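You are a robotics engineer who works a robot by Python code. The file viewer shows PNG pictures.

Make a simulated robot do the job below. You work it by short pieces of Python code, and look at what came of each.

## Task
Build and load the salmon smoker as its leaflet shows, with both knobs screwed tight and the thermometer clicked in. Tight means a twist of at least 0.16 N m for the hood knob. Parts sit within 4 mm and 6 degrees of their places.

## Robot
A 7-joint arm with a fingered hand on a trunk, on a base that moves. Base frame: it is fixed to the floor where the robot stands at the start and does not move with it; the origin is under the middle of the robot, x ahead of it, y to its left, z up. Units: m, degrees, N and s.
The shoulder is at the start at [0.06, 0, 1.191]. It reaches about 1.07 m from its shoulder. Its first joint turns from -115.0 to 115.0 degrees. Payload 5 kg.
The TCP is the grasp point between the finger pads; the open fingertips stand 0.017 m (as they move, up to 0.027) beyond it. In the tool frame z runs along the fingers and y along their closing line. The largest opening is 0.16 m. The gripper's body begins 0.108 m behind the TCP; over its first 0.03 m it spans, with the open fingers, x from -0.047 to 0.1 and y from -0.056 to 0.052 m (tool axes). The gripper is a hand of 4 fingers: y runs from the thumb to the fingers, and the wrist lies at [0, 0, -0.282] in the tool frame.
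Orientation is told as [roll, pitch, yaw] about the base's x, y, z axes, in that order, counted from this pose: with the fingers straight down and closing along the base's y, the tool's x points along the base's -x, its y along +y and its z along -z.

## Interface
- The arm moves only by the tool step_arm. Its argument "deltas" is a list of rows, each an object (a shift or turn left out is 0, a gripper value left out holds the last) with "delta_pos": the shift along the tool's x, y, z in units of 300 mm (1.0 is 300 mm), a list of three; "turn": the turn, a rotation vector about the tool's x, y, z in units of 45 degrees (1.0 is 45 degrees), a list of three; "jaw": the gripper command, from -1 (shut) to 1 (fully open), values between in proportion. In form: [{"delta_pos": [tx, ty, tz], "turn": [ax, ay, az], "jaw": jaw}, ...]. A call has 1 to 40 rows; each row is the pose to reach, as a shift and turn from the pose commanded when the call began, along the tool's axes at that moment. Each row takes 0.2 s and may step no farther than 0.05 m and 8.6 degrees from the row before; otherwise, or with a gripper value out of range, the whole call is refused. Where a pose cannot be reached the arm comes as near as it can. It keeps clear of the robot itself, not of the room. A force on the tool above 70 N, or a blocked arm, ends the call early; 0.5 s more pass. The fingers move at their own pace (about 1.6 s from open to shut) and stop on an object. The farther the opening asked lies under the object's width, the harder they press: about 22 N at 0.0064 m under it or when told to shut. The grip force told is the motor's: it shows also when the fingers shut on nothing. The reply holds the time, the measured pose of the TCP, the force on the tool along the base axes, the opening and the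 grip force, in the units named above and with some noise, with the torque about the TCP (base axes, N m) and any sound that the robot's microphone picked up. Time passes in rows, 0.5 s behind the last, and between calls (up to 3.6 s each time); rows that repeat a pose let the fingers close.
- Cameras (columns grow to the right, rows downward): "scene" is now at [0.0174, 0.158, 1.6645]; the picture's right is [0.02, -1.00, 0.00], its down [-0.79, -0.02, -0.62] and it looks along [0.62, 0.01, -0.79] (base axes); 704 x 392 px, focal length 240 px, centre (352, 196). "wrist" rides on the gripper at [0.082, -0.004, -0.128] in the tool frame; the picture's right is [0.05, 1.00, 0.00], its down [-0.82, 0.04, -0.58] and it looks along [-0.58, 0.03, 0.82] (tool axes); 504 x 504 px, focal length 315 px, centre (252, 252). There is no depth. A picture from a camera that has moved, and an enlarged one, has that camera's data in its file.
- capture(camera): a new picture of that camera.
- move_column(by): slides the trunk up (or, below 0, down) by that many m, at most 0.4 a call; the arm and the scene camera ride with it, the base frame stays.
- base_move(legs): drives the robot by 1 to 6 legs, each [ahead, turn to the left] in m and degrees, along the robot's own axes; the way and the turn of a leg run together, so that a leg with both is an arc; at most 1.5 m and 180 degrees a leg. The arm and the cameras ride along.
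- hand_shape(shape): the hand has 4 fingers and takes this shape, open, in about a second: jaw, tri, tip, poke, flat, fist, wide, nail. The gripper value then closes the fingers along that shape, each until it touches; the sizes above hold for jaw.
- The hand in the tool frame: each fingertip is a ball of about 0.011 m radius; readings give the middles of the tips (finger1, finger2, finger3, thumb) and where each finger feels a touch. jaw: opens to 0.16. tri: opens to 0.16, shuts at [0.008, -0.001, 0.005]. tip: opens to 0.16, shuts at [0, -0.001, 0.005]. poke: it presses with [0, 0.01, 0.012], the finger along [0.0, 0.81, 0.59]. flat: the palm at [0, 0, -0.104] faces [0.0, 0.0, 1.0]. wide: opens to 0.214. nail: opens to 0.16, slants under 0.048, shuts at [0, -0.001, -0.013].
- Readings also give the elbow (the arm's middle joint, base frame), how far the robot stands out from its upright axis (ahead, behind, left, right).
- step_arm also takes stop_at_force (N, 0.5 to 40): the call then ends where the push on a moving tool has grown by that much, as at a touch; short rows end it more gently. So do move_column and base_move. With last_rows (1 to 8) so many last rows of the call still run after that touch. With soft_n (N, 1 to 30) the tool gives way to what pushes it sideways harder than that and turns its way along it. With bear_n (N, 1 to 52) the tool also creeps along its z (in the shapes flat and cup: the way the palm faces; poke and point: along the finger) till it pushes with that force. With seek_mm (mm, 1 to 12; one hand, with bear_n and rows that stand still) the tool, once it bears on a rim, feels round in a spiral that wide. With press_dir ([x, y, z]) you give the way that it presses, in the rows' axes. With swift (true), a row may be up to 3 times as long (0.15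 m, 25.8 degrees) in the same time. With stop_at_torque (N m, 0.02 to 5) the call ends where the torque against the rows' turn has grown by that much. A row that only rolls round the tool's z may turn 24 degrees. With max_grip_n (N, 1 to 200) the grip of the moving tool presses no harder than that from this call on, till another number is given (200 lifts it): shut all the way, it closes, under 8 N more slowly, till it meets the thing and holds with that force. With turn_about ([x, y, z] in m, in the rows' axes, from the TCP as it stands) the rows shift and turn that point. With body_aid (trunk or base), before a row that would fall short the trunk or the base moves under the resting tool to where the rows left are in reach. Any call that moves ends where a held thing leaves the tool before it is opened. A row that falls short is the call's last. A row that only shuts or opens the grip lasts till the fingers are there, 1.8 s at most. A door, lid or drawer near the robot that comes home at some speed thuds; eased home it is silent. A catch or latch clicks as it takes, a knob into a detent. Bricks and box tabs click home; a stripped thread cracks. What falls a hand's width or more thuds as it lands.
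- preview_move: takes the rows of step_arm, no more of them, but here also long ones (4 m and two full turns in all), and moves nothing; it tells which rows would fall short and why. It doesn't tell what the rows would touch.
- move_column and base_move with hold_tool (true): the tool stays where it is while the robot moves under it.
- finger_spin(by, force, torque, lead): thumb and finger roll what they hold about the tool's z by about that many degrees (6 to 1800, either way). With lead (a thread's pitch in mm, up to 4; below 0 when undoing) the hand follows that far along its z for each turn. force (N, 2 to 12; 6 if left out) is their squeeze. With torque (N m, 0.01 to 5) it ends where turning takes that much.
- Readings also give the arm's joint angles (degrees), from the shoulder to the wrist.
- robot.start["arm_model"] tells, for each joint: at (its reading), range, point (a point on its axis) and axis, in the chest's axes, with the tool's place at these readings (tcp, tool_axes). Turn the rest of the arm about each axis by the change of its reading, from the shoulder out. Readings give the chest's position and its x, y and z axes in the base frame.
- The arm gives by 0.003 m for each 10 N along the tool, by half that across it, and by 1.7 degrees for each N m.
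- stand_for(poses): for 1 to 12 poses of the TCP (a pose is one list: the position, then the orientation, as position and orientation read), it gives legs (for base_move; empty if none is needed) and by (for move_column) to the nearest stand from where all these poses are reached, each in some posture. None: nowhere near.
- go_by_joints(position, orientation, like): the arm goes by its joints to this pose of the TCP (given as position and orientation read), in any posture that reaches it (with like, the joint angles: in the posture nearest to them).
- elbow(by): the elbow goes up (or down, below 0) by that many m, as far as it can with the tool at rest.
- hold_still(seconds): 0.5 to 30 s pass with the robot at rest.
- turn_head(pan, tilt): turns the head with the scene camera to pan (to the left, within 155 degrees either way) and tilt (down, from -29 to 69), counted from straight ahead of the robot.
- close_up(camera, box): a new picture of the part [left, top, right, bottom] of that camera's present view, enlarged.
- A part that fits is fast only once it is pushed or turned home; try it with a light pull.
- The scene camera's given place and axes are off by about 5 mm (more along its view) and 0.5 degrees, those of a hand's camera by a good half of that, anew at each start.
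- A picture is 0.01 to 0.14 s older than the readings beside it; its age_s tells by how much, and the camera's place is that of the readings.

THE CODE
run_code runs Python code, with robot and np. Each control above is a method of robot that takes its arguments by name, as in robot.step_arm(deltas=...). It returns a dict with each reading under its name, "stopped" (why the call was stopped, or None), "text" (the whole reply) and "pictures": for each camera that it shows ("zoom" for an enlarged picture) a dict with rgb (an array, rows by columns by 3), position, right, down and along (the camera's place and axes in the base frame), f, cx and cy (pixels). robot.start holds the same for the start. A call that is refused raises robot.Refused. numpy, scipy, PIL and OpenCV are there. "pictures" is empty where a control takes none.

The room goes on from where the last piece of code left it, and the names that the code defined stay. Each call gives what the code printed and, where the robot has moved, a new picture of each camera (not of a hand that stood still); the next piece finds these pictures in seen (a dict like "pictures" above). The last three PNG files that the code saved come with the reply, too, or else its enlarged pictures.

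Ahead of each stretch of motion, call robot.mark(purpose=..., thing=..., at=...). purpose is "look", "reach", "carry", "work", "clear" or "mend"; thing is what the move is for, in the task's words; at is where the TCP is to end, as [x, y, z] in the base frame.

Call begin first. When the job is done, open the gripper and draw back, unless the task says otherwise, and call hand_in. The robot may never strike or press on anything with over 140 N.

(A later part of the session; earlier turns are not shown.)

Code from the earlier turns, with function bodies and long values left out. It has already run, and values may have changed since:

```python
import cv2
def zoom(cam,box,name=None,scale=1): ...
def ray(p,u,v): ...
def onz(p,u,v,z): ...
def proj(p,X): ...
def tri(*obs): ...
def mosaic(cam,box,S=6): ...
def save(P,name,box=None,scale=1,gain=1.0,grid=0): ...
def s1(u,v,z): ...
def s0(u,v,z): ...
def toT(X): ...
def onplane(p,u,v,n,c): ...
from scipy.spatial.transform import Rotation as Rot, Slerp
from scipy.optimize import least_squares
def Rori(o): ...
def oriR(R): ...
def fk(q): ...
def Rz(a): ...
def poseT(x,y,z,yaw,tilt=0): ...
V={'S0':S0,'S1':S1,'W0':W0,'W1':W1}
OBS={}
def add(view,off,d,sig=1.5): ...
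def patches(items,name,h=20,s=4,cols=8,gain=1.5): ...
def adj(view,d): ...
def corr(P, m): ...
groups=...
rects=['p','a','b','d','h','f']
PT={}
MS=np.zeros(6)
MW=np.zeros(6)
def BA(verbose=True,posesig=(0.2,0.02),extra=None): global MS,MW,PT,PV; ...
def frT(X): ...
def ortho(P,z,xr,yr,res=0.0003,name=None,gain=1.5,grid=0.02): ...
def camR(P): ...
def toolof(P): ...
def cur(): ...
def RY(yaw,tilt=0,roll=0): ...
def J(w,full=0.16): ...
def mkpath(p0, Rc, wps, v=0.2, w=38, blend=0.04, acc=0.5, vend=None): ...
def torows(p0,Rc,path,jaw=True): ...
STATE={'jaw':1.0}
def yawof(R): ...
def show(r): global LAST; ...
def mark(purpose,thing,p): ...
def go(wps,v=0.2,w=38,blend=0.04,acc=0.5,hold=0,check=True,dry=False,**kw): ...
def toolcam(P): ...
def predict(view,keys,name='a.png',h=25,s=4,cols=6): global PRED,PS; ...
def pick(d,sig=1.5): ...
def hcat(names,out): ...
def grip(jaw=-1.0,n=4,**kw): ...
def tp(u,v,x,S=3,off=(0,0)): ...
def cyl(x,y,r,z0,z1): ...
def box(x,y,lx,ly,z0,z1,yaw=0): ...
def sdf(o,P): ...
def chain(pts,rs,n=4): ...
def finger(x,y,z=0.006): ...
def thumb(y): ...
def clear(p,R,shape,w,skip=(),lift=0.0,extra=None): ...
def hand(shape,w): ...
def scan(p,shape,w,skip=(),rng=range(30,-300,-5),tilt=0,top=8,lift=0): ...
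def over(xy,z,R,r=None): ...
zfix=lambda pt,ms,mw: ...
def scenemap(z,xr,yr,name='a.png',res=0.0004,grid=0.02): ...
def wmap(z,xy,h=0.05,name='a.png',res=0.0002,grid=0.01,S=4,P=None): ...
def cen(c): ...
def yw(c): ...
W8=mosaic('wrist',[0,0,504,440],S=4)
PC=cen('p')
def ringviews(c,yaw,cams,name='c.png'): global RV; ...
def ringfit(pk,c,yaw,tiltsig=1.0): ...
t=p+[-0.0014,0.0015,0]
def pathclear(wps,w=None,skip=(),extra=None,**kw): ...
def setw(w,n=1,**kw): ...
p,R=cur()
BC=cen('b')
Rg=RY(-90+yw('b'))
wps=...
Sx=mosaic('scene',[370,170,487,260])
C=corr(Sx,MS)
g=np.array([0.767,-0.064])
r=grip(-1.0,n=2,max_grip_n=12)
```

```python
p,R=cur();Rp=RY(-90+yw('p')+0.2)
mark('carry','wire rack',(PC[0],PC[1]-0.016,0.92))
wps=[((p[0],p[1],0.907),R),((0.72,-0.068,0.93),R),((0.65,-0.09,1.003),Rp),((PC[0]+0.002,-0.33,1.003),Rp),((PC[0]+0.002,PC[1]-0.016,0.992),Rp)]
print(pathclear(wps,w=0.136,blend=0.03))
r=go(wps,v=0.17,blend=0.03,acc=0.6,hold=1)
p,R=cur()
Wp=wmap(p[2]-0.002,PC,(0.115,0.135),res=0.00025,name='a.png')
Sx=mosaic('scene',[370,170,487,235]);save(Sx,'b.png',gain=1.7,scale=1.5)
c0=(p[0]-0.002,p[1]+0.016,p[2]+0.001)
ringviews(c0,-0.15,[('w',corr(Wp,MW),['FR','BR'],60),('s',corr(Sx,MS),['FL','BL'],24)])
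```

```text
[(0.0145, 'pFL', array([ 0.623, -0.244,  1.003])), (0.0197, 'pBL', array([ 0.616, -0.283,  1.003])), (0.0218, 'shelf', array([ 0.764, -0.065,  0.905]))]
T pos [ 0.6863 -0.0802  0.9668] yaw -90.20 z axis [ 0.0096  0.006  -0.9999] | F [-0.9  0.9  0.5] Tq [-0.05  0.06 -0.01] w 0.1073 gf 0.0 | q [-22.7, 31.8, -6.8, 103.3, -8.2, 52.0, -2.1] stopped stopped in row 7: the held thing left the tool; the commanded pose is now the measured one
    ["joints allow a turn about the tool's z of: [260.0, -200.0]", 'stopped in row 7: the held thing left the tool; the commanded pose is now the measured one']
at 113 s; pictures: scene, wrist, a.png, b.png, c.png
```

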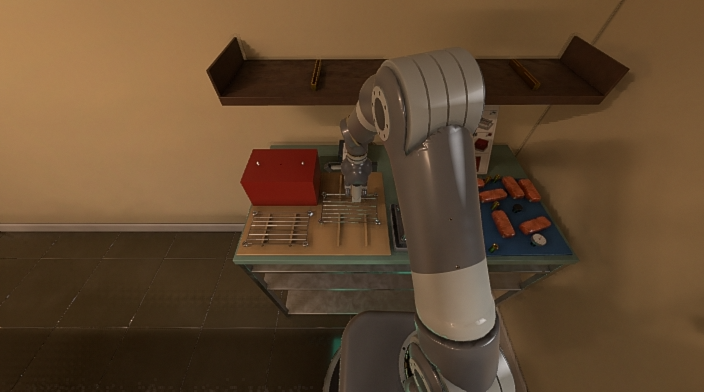

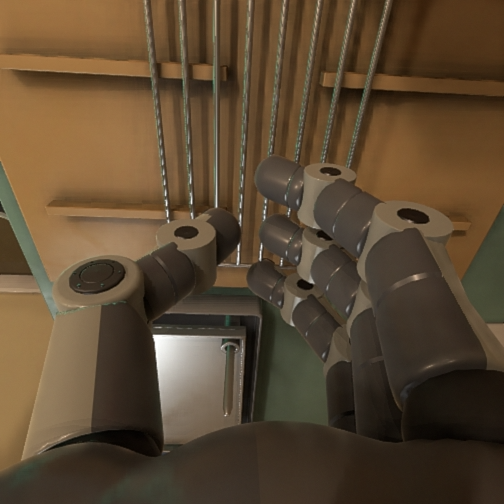

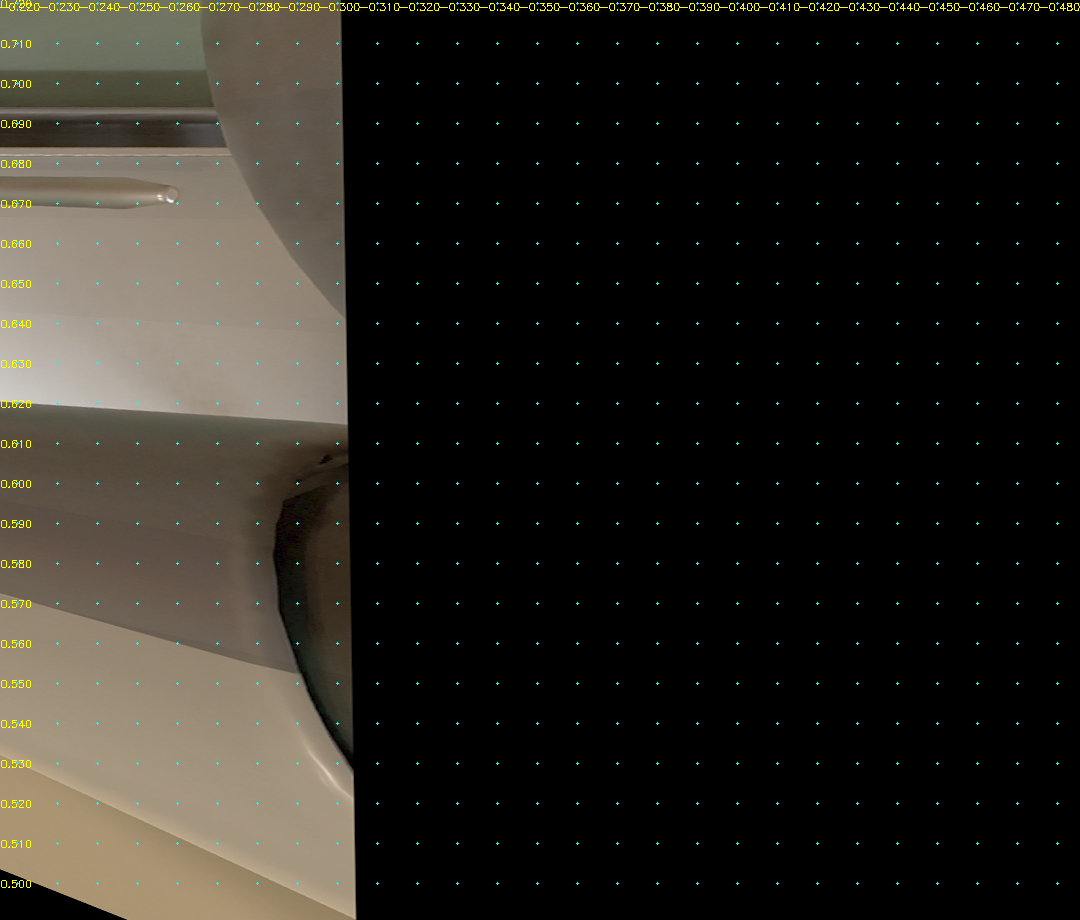

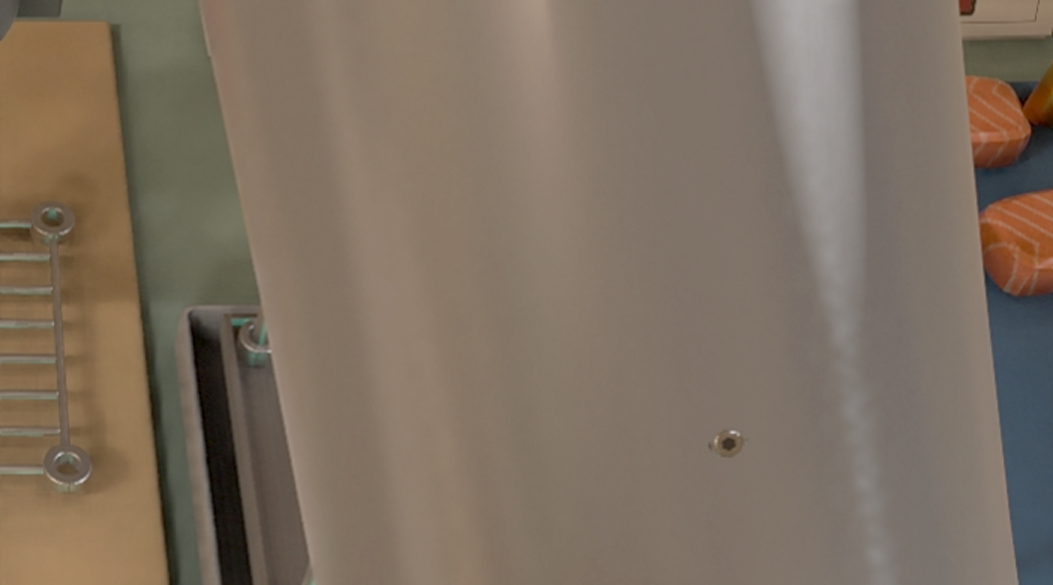

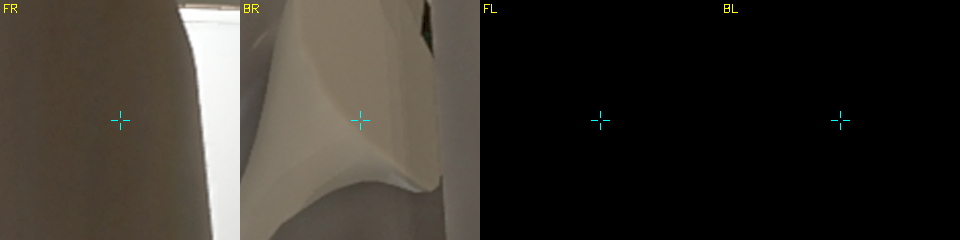

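```python
print(r['text'])
C=scenemap(0.8875,(0.49,0.88),(-0.20,0.36),name='a.png',res=0.0004)
wmap(0.8875,(0.69,-0.06),(0.115,0.135),res=0.00025,name='b.png',P=Wp)
```

```text
clock: 109.2
position: [0.6333, 0.2752, 0.966]
orientation: [0.3, 0.4, -60.1]
contact_force: [-1.2, 0.3, 0.5]
ft_torque: [-0.07, 0.03, -0.01]
grip_width: 0.1073
gripper_force: 0.0
shape: wide
fingertips: [[0.0304, 0.0633, 0.0067], [-0.0003, 0.0664, 0.0069], [-0.0301, 0.061, 0.0056], [0.001, -0.0669, 0.0043]]
joint angles: [-22.7, 31.8, -6.8, 103.3, -8.2, 52.0, -2.1]
elbow: [0.4068, 0.0624, 1.498]
joints allow a turn about the tool's z of: [260.0, -200.0]
trunk travel left (down, up): [-0.8, 0.19]
robot x, y, heading: [0.2009, -0.1431, 28.4]
stands out: [0.673, 0.302, 0.345, 0.345]
chest position: [0.2017, -0.1435, 1.1896]
chest axes: [[0.8795, 0.4759, -0.0014], [-0.4759, 0.8795, -0.0012], [0.0007, 0.0017, 1.0]]
head pan, tilt: [1.1, 52.0]
stopped in row 7: the held thing left the tool; the commanded pose is now the measured one
at 113 s; pictures: a.png, b.png
```

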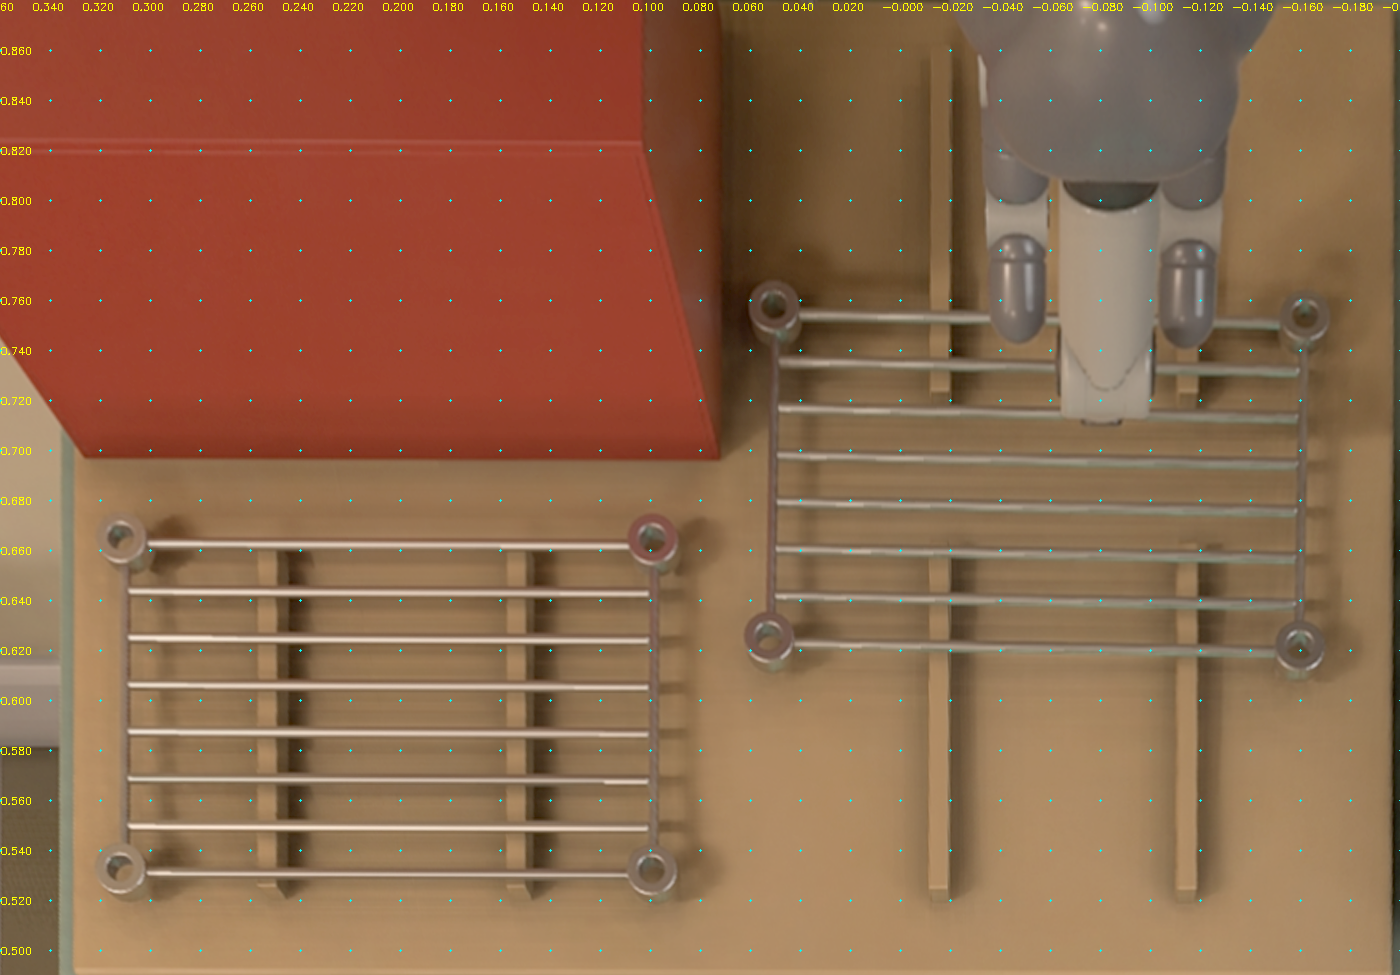

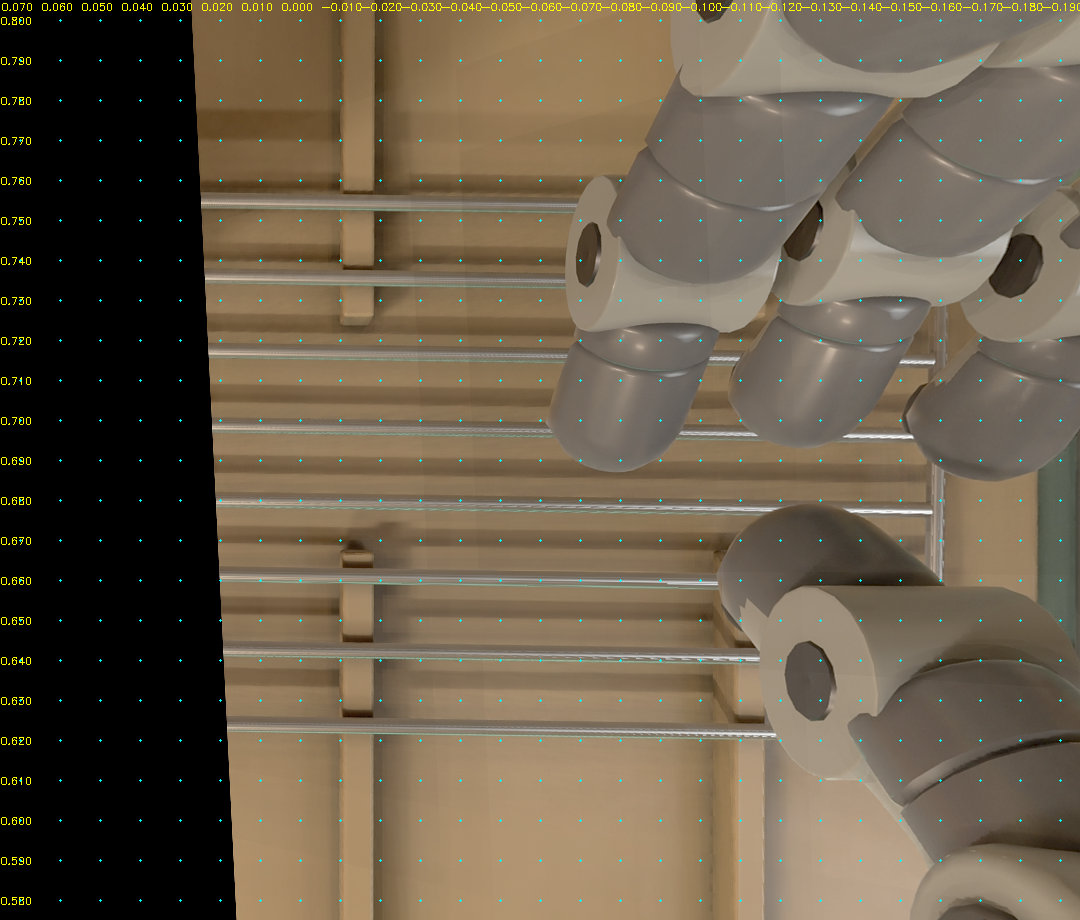

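```python
g=np.array([0.6888,-0.064]);Rg=RY(-90.85)
mark('mend','wire rack',(*g,0.886))
r=robot.step_arm(deltas=[{'jaw':J(0.148,.214)}],max_grip_n=200);STATE['jaw']=J(0.148,.214)
r=go([((g[0],g[1],0.93),Rg),((g[0],g[1],0.902),Rg)],v=0.07,acc=0.4,blend=0.01);print(r['fingertips'])
r=go([((g[0],g[1],0.880),Rg)],v=0.015,acc=0.1,stop_at_force=2);print(r['fingertips'])
p,R=cur();Wp=wmap(0.8865,(0.69,-0.06),(0.10,0.135),res=0.00025,name='b.png')
```

```text
T pos [ 0.6883 -0.0631  0.9011] yaw -91.08 z axis [-0.0046  0.0036 -1.    ] | F [-0.3 -0.2  1.4] Tq [-0.01  0.03  0.  ] w 0.1478 gf 0.0 | q [-23.4, 39.6, -5.8, 101.6, -5.5, 45.7, 1.3] stopped None
    ["joints allow a turn about the tool's z of: [240.0, -210.0]"]
[[0.0302, 0.0836, 0.0056], [0.0005, 0.0846, 0.0061], [-0.0301, 0.0836, 0.0059], [-0.0002, -0.0855, 0.0045]]
T pos [ 0.6876 -0.0645  0.8835] yaw -90.86 z axis [ 0.0041 -0.0016 -1.    ] | F [ 1.  -0.7  1.5] Tq [-0.01 -0.02  0.  ] w 0.1483 gf 0.1 | q [-23.4, 41.3, -5.8, 101.9, -4.9, 43.1, 2.0] stopped stopped in row 8: the force on the tool changed by as much as was asked; the commanded pose now lies on the row's line, as far along as the tool got
    ['touch: [[0.0302, 0.0836, 0.0163], -, -, [-0.0003, -0.0872, 0.0167]]', "joints allow a turn about the tool's z of: [240.0, -210.0]", "stopped in row 8: the force on the tool changed by as much as was asked; the commanded pose now lies on the row's line, as far along as the tool got"]
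[[0.0302, 0.0836, 0.0056], [0.0005, 0.0846, 0.0061], [-0.0296, 0.0847, 0.0064], [0.0003, -0.0873, 0.0044]]
at 119 s; pictures: scene, wrist, b.png
```

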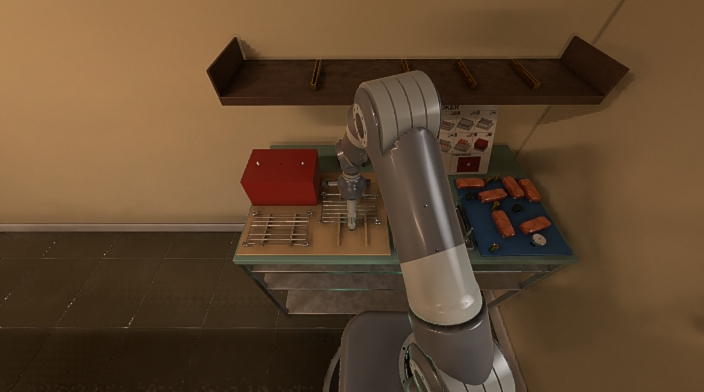

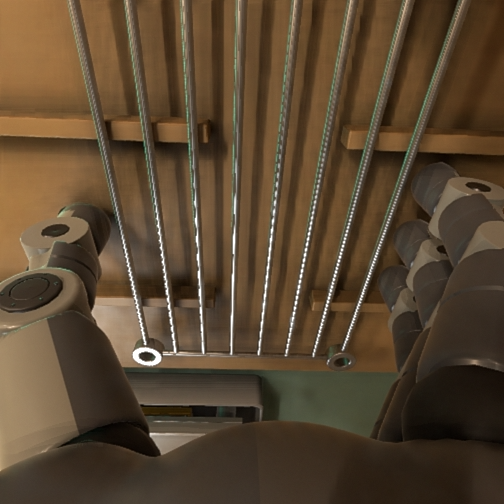

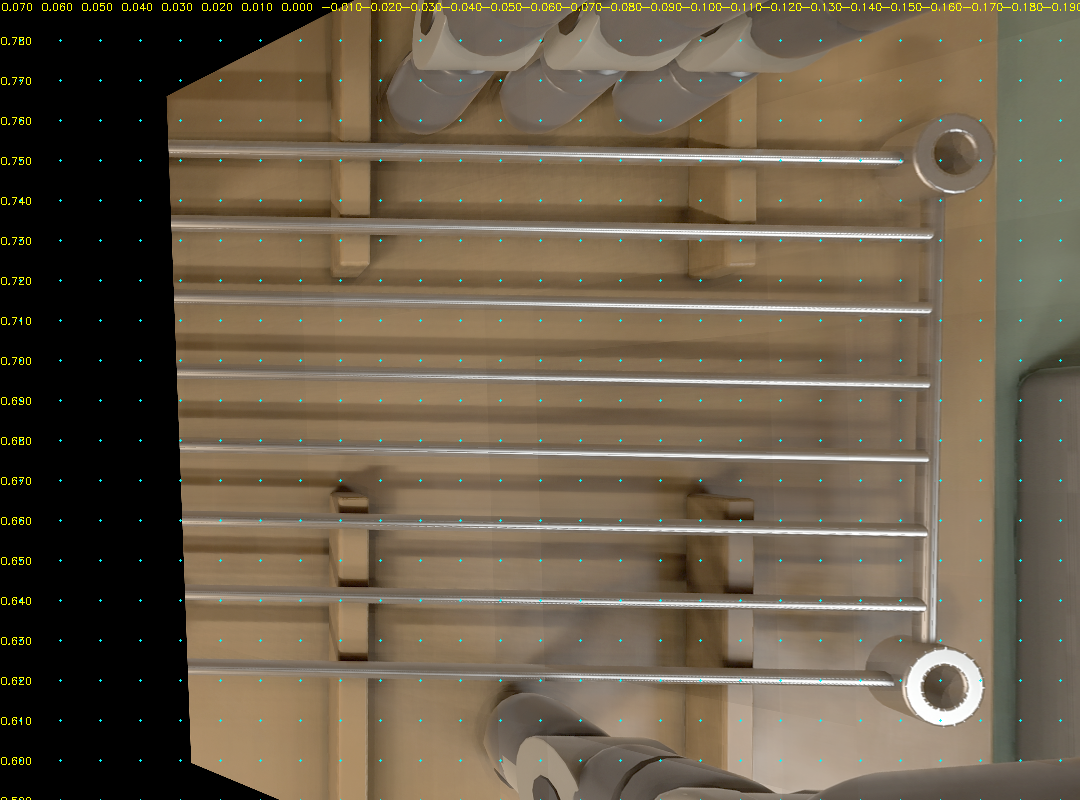

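```python
r=robot.step_arm(deltas=[{'delta_pos':[0,0,-0.0007/0.3],'jaw':-1.0}]*3,max_grip_n=14);STATE['jaw']=-1.0;show(r);print(r['fingertips'])
FS={'S':0.0,'W':0.0}
def corr(P,m):
    C=camR(P);C2=C@Rot.from_rotvec(np.radians(m[3:6])).as_matrix()
    Q=dict(P);Q['position']=np.array(P['position'])+C@m[:3]*1e-3;Q['right'],Q['down'],Q['along']=C2.T
    if len(m)>6: Q['f']=P['f']*(1+m[6]/100)
    return Q
MS=np.r_[MS[:6],0];MW=np.r_[MW[:6],0]
def BA(verbose=True,posesig=(0.5,0.05),extra=None,fs=2.0):
    global MS,MW,PT,PV
    names=sorted({k for _,k in OBS});views=sorted({v for v,_ in OBS});nv=len(views)
    x0=np.concatenate([MS,MW,np.zeros(6*nv)]+[PT[k]*1e3 for k in names]);o=14+6*nv
    def un(x):
        cams={v:corr(corr(V[v],x[14+6*i:20+6*i]),x[:7] if v[0]=='S' else x[7:14]) for i,v in enumerate(views)}
        return cams,{k:x[o+3*i:o+3+3*i]*1e-3 for i,k in enumerate(names)}
    def f(x):
        cams,pt=un(x);res=[]
        for (v,k),(u,w,s) in OBS.items(): res+=list((proj(cams[v],pt[k])-(u,w))/s*1.5)
        res+=list(x[:7]/[4,4,7,.5,.5,.5,fs])+list(x[7:14]/[2.5,2.5,4,.3,.3,.3,fs])
        for i in range(nv): res+=list(x[14+6*i:20+6*i]/([posesig[0]]*3+[posesig[1]]*3))
        for g in groups:
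            z=np.array([pt[k][2] for k in g if k in pt]);res+=list((z-z.mean())/0.0001)
        dims=[]
        for c in rects:
            FL,FR,BR,BL=[pt[c+k][:2] for k in('FL','FR','BR','BL')]
            res+=list((FL+BR-FR-BL)/0.0001)+[(np.linalg.norm(FL-BR)-np.linalg.norm(FR-BL))/0.0001]
            if c in 'pabd': dims.append([np.linalg.norm(FL-FR),np.linalg.norm(FL-BL)])
        dims=np.array(dims);res+=list(((dims-dims.mean(0))/0.0001).ravel())
        if extra: res+=list(extra(pt,x[:7],x[7:14]))
        return np.array(res)
    s=least_squares(f,x0,loss='soft_l1',f_scale=2)
    cams,pt=un(s.x);MS=s.x[:7];MW=s.x[7:14];PT.update(pt);PV=cams
    sd=np.sqrt(np.diag(np.linalg.pinv(s.jac.T@s.jac)))
    if verbose:
        print('cost',s.cost,'MS',MS.round(2),sd[:7].round(2),'\nMW',MW.round(2),sd[7:14].round(2))
        print('dims',np.linalg.norm(PT['pFL']-PT['pFR']),np.linalg.norm(PT['pFL']-PT['pBL']),'z',[round(PT[k][2],4) for k in('sp1','pFL','fFL','aFL','dFL','hO')])
BA(fs=0.001);BA(fs=2);BA(fs=2,extra=zfix)
```

```text
T pos [ 0.6889 -0.0653  0.8858] yaw -90.83 z axis [ 0.0047 -0.0034 -1.    ] | F [ 0.3 -0.2  1.4] Tq [-0.04 -0.02  0.01] w 0.1318 gf 14.5 | q [-23.5, 41.2, -5.8, 101.9, -5.0, 43.1, 2.1] stopped None
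    ['mean force: [0.55, 0.15, 1.25]', 'touch: [[0.031, 0.069, 0.0075], [0.0005, 0.074, 0.0117], [-0.0322, 0.0717, 0.0098], [0.0001, -0.0715, 0.0034]]', "joints allow a turn about the tool's z of: [240.0, -210.0]"]
[[0.0302, 0.0743, 0.0058], [0.0001, 0.076, 0.0057], [-0.0301, 0.075, 0.0061], [0.0002, -0.0807, 0.0048]]
cost 29.514883424971107 MS [-2.47  1.28 18.38  0.7  -0.49 -0.23  0.  ] [1.28 2.25 2.95 0.08 0.08 0.07 0.  ] 
MW [-1.87 -0.75 -8.23 -0.07  0.17  0.24 -0.  ] [0.39 1.94 2.76 0.06 0.06 0.07 0.  ]
dims 0.21202130189919705 0.13215963544534048 z [np.float64(0.9047), np.float64(0.9703), np.float64(0.8702), np.float64(0.8867), np.float64(0.8963), np.float64(1.0106)]
cost 29.510561129299624 MS [-2.5   1.34 18.06  0.7  -0.49 -0.23  0.04] [1.33 2.33 4.46 0.09 0.08 0.08 0.39] 
MW [-1.87 -0.74 -8.24 -0.07  0.17  0.24 -0.  ] [0.4  1.94 2.77 0.06 0.07 0.07 0.19]
dims 0.21201952549266723 0.13216315796318098 z [np.float64(0.9047), np.float64(0.9703), np.float64(0.8702), np.float64(0.8867), np.float64(0.8963), np.float64(1.0106)]
cost 29.672566958588135 MS [-2.47  0.33 16.54  0.71 -0.49 -0.24  0.04] [1.33 1.5  3.54 0.09 0.08 0.08 0.38] 
MW [-1.86  0.34 -9.79 -0.07  0.17  0.24 -0.  ] [0.4  0.42 0.52 0.06 0.07 0.07 0.19]
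dims 0.2120058636998486 0.1321687118215284 z [np.float64(0.9066), np.float64(0.9722), np.float64(0.8721), np.float64(0.8886), np.float64(0.8982), np.float64(1.0125)]
at 120 s; pictures: scene, wrist
```

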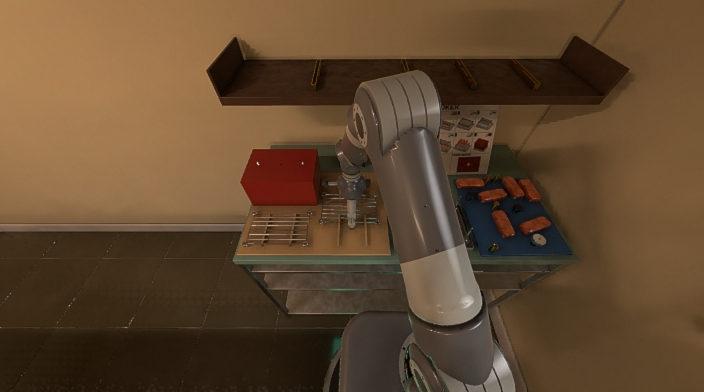

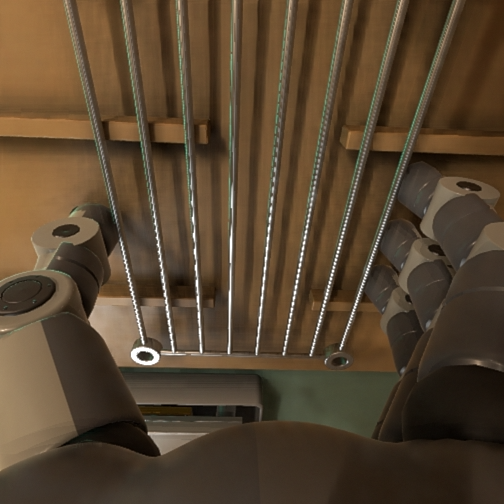

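```python
PC=cen('p');p,R=cur();Rp=RY(-90+yw('p'))
mark('carry','wire rack',(PC[0],PC[1]-0.01,0.92))
wps=[((p[0],p[1],0.92),R),((0.63,-0.085,1.0),Rp),((PC[0]+0.002,-0.33,1.0),Rp),((PC[0]+0.002,PC[1]-0.010,0.988),Rp)]
r=go(wps,v=0.15,blend=0.03,acc=0.6,hold=2)
p,R=cur()
Wp=wmap(p[2],PC,(0.115,0.135),res=0.00025,name='a.png')
Sx=mosaic('scene',[370,170,487,235]);save(Sx,'b.png',gain=1.7,scale=1.5)
c0=(p[0]-0.002,p[1]+0.010,p[2]+0.003)
ringviews(c0,-0.15,[('w',corr(Wp,MW),['FR','BR'],60),('s',corr(Sx,MS),['FL','BL'],24)])
```

```text
T pos [ 0.6082 -0.3608  0.9879] yaw -90.17 z axis [-0.0023  0.0002 -1.    ] | F [-0.4  0.6 -1.4] Tq [ 0.   -0.04  0.  ] w 0.1283 gf 13.8 | q [3.7, 21.8, -12.7, 117.2, -5.8, 48.8, -34.9] stopped None
    ['mean force: [-0.16, 0.19, -2.5]', 'touch: [[0.0302, 0.0664, 0.005], [-0.0001, 0.0663, 0.0046], [-0.0295, 0.0659, 0.003], [0.0002, -0.0702, 0.0016]]', "joints allow a turn about the tool's z of: [320.0, -180.0]"]
at 124 s; pictures: scene, wrist, a.png, b.png, c.png
```

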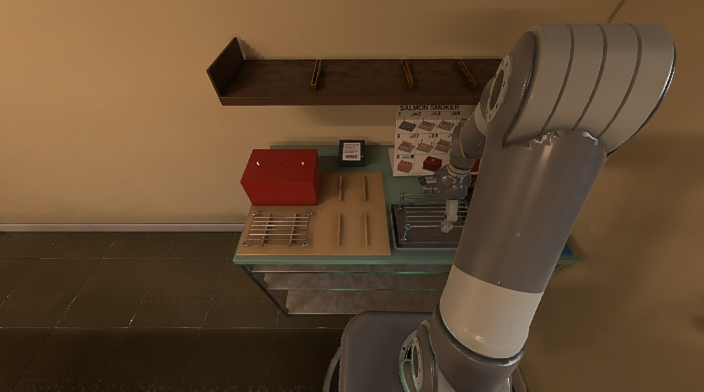

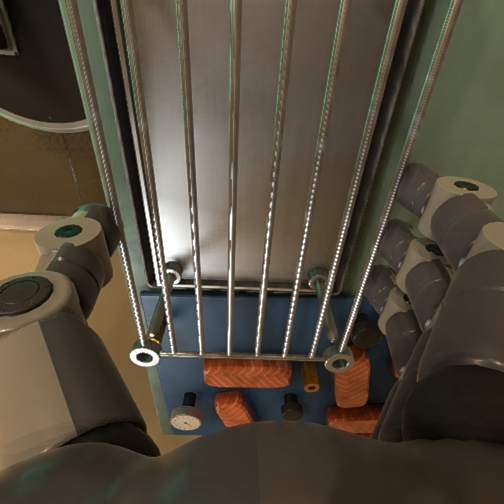

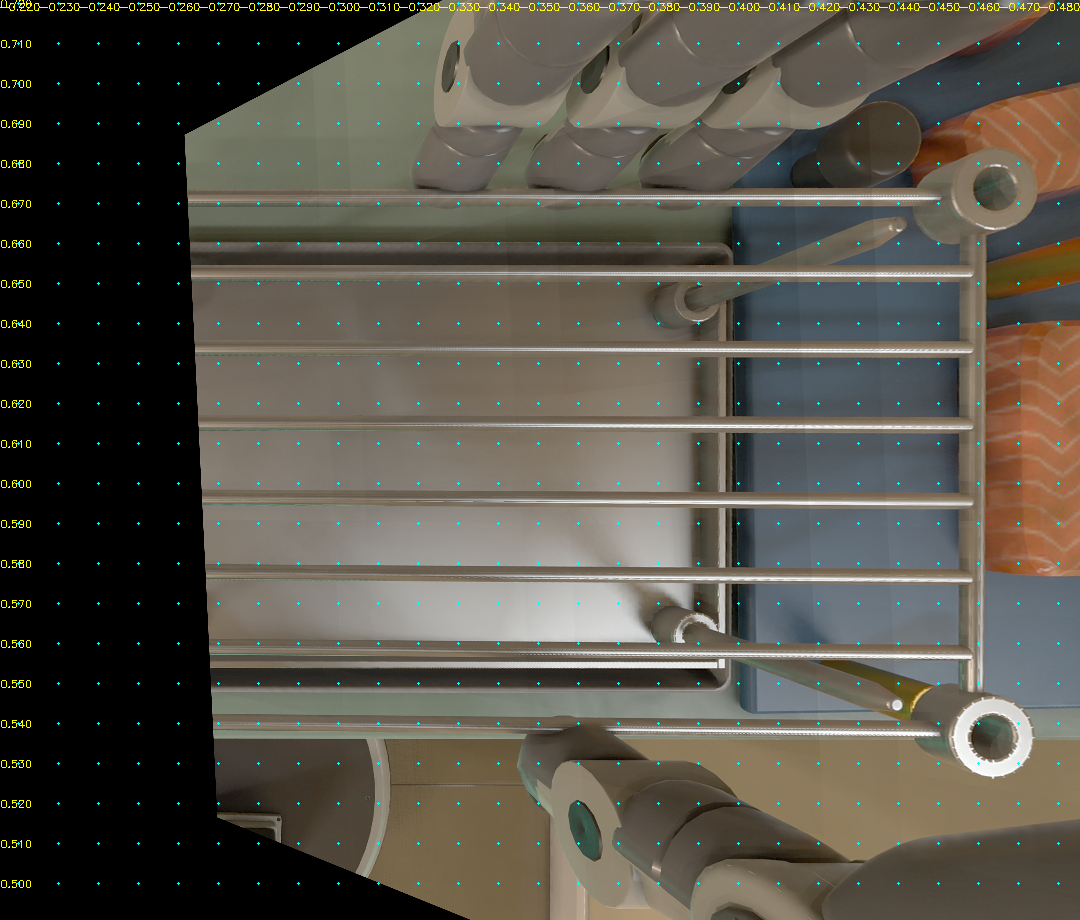

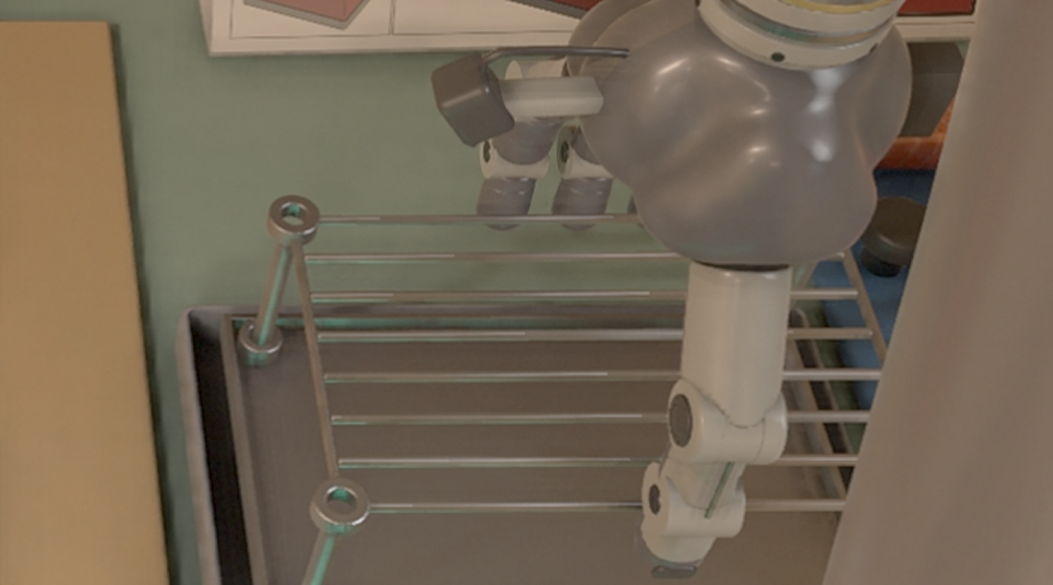

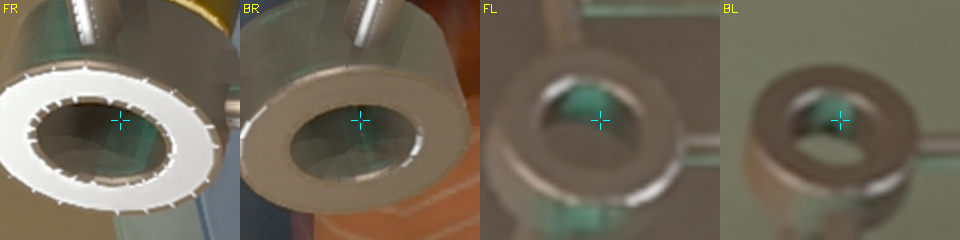

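```python
V['Wa']=Wp;predict('Wa',['pFR','pBR'],h=20,s=6,cols=2,name='a.png')
c,Ro=ringfit([(104,139),(355,140),(589,128),(833,128)],c0,-0.15)
```

```text
pose [ 605.84 -350.42  991.1    -1.05    0.12   -0.39] res [-0.6 -0.3  0.7 -0.2  0.4 -0.2  0.8  0.2 -1.   0.1]
FL [ 0.5  0.2 17.1] FR [-0.3  0.5 21. ] BR [-0.4 -0.  20.7] BL [ 0.5 -0.3 16.8]
at 124 s; pictures: a.png
```

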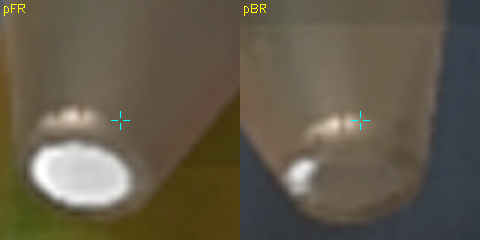

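```python
p,R=cur();t=p+[-0.0004,-0.0005,0]
r=go([((t[0],t[1],0.968),R)],v=0.012,acc=0.2,stop_at_force=3)
if not r['stopped']:
    p,R2=cur();r=go([((t[0],t[1],0.912),R)],v=0.025,acc=0.2,stop_at_force=3.5)
```

```text
T pos [ 0.6084 -0.3599  0.9675] yaw -90.25 z axis [-0.0031 -0.     -1.    ] | F [ 0.  -0.6 -2. ] Tq [-0.01  0.02  0.02] w 0.1283 gf 13.8 | q [4.1, 23.9, -12.3, 117.8, -4.3, 45.8, -34.7] stopped None
    ['touch: [[0.0297, 0.0659, 0.0053], [0.0002, 0.0653, 0.0045], [-0.0302, 0.0663, 0.0044], [0.0, -0.0698, 0.0026]]', "joints allow a turn about the tool's z of: [320.0, -180.0]"]
T pos [ 0.6089 -0.3617  0.9211] yaw -90.13 z axis [-0.0007 -0.0009 -1.    ] | F [-0.1  1.8 -1.3] Tq [-0.   -0.1   0.06] w 0.1283 gf 14.3 | q [5.7, 29.3, -10.7, 118.4, -0.5, 38.7, -34.4] stopped stopped in row 12: the force on the tool changed by as much as was asked; the commanded pose now lies on the row's line, as far along as the tool got
    ['touch: [[0.03, 0.0653, 0.0048], [-0.0004, 0.0666, 0.005], [-0.03, 0.0664, 0.0045], [-0.0003, -0.0701, 0.0025]]', "joints allow a turn about the tool's z of: [300.0, -180.0]", "stopped in row 12: the force on the tool changed by as much as was asked; the commanded pose now lies on the row's line, as far along as the tool got"]
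at 129 s; pictures: scene, wrist
```

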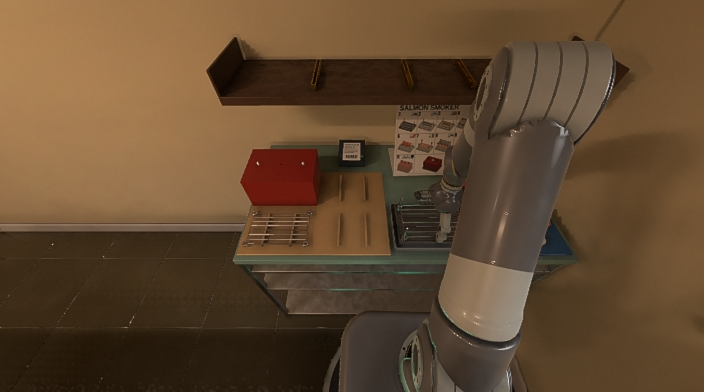

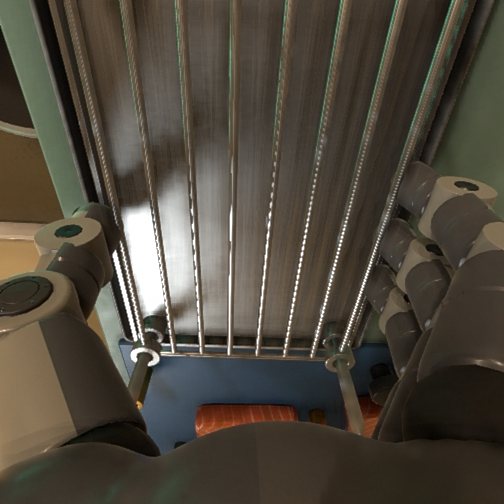

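```python
mark('clear','wire rack',(0.609,-0.362,0.99))
r=setw(0.146)
# leaflet plane
A=tri((PV['S0'],840+124/2,60+350/2),(PV['S1'],1100+185/2,440+163/2))[0]
B=tri((PV['S0'],840+1016/2,60+87/2),(PV['S1'],1100+1362/2,440+142/2))[0]
Cc=tri((PV['S0'],840+314/2,60+1037/2),(PV['S1'],1100+146/2,440+910/2))[0]
D=tri((PV['S0'],840+1112/2,60+727/2),(PV['S1'],1100+1222/2,440+887/2))[0]
print(toT(np.array([A,B,Cc,D])))
O=np.mean([A,B,Cc,D],0);eu=(B-A+D-Cc);eu/=np.linalg.norm(eu);ev=(Cc-A+D-B);ev-=eu*(ev@eu);ev/=np.linalg.norm(ev)
def leaf(P,ur,vr,res):
    U,Vv=np.meshgrid(np.arange(ur[0],ur[1],res)+res/2,np.arange(vr[0],vr[1],res)+res/2)
    uv=proj(P,O+U[...,None]*eu+Vv[...,None]*ev)-0.5
    return cv2.remap(P['rgb'],uv[...,0].astype(np.float32),uv[...,1].astype(np.float32),cv2.INTER_CUBIC)
LW=leaf(PV['W1'],(-0.125,0.125),(-0.04,0.05),0.00008);LS=leaf(PV['S1'],(-0.205,0.125),(-0.04,0.05),0.00008)
save(LW[:,:1100],'a.png',gain=1.8,grid=100);save(LW[:,1050:2100],'b.png',gain=1.8,grid=100);save(LW[:,2050:],'c.png',gain=1.8,grid=100)
```

```text
T pos [ 0.6092 -0.3635  0.9198] yaw -90.08 z axis [-0.001  -0.0008 -1.    ] | F [-0.2 -0.5  0. ] Tq [ 0.01  0.04 -0.02] w 0.1438 gf 0.0 | q [5.8, 29.3, -10.7, 118.3, -0.5, 38.6, -34.5] stopped None
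    ['mean force: [-0.21, 0.77, -0.12]', "joints allow a turn about the tool's z of: [300.0, -180.0]"]
[[ 1.0094 -0.2558  1.102 ]
 [ 1.0171 -0.6557  1.1028]
 [ 0.8781 -0.2586  0.8758]
 [ 0.8922 -0.6638  0.8714]]
at 131 s; pictures: scene, wrist, a.png, b.png, c.png
```

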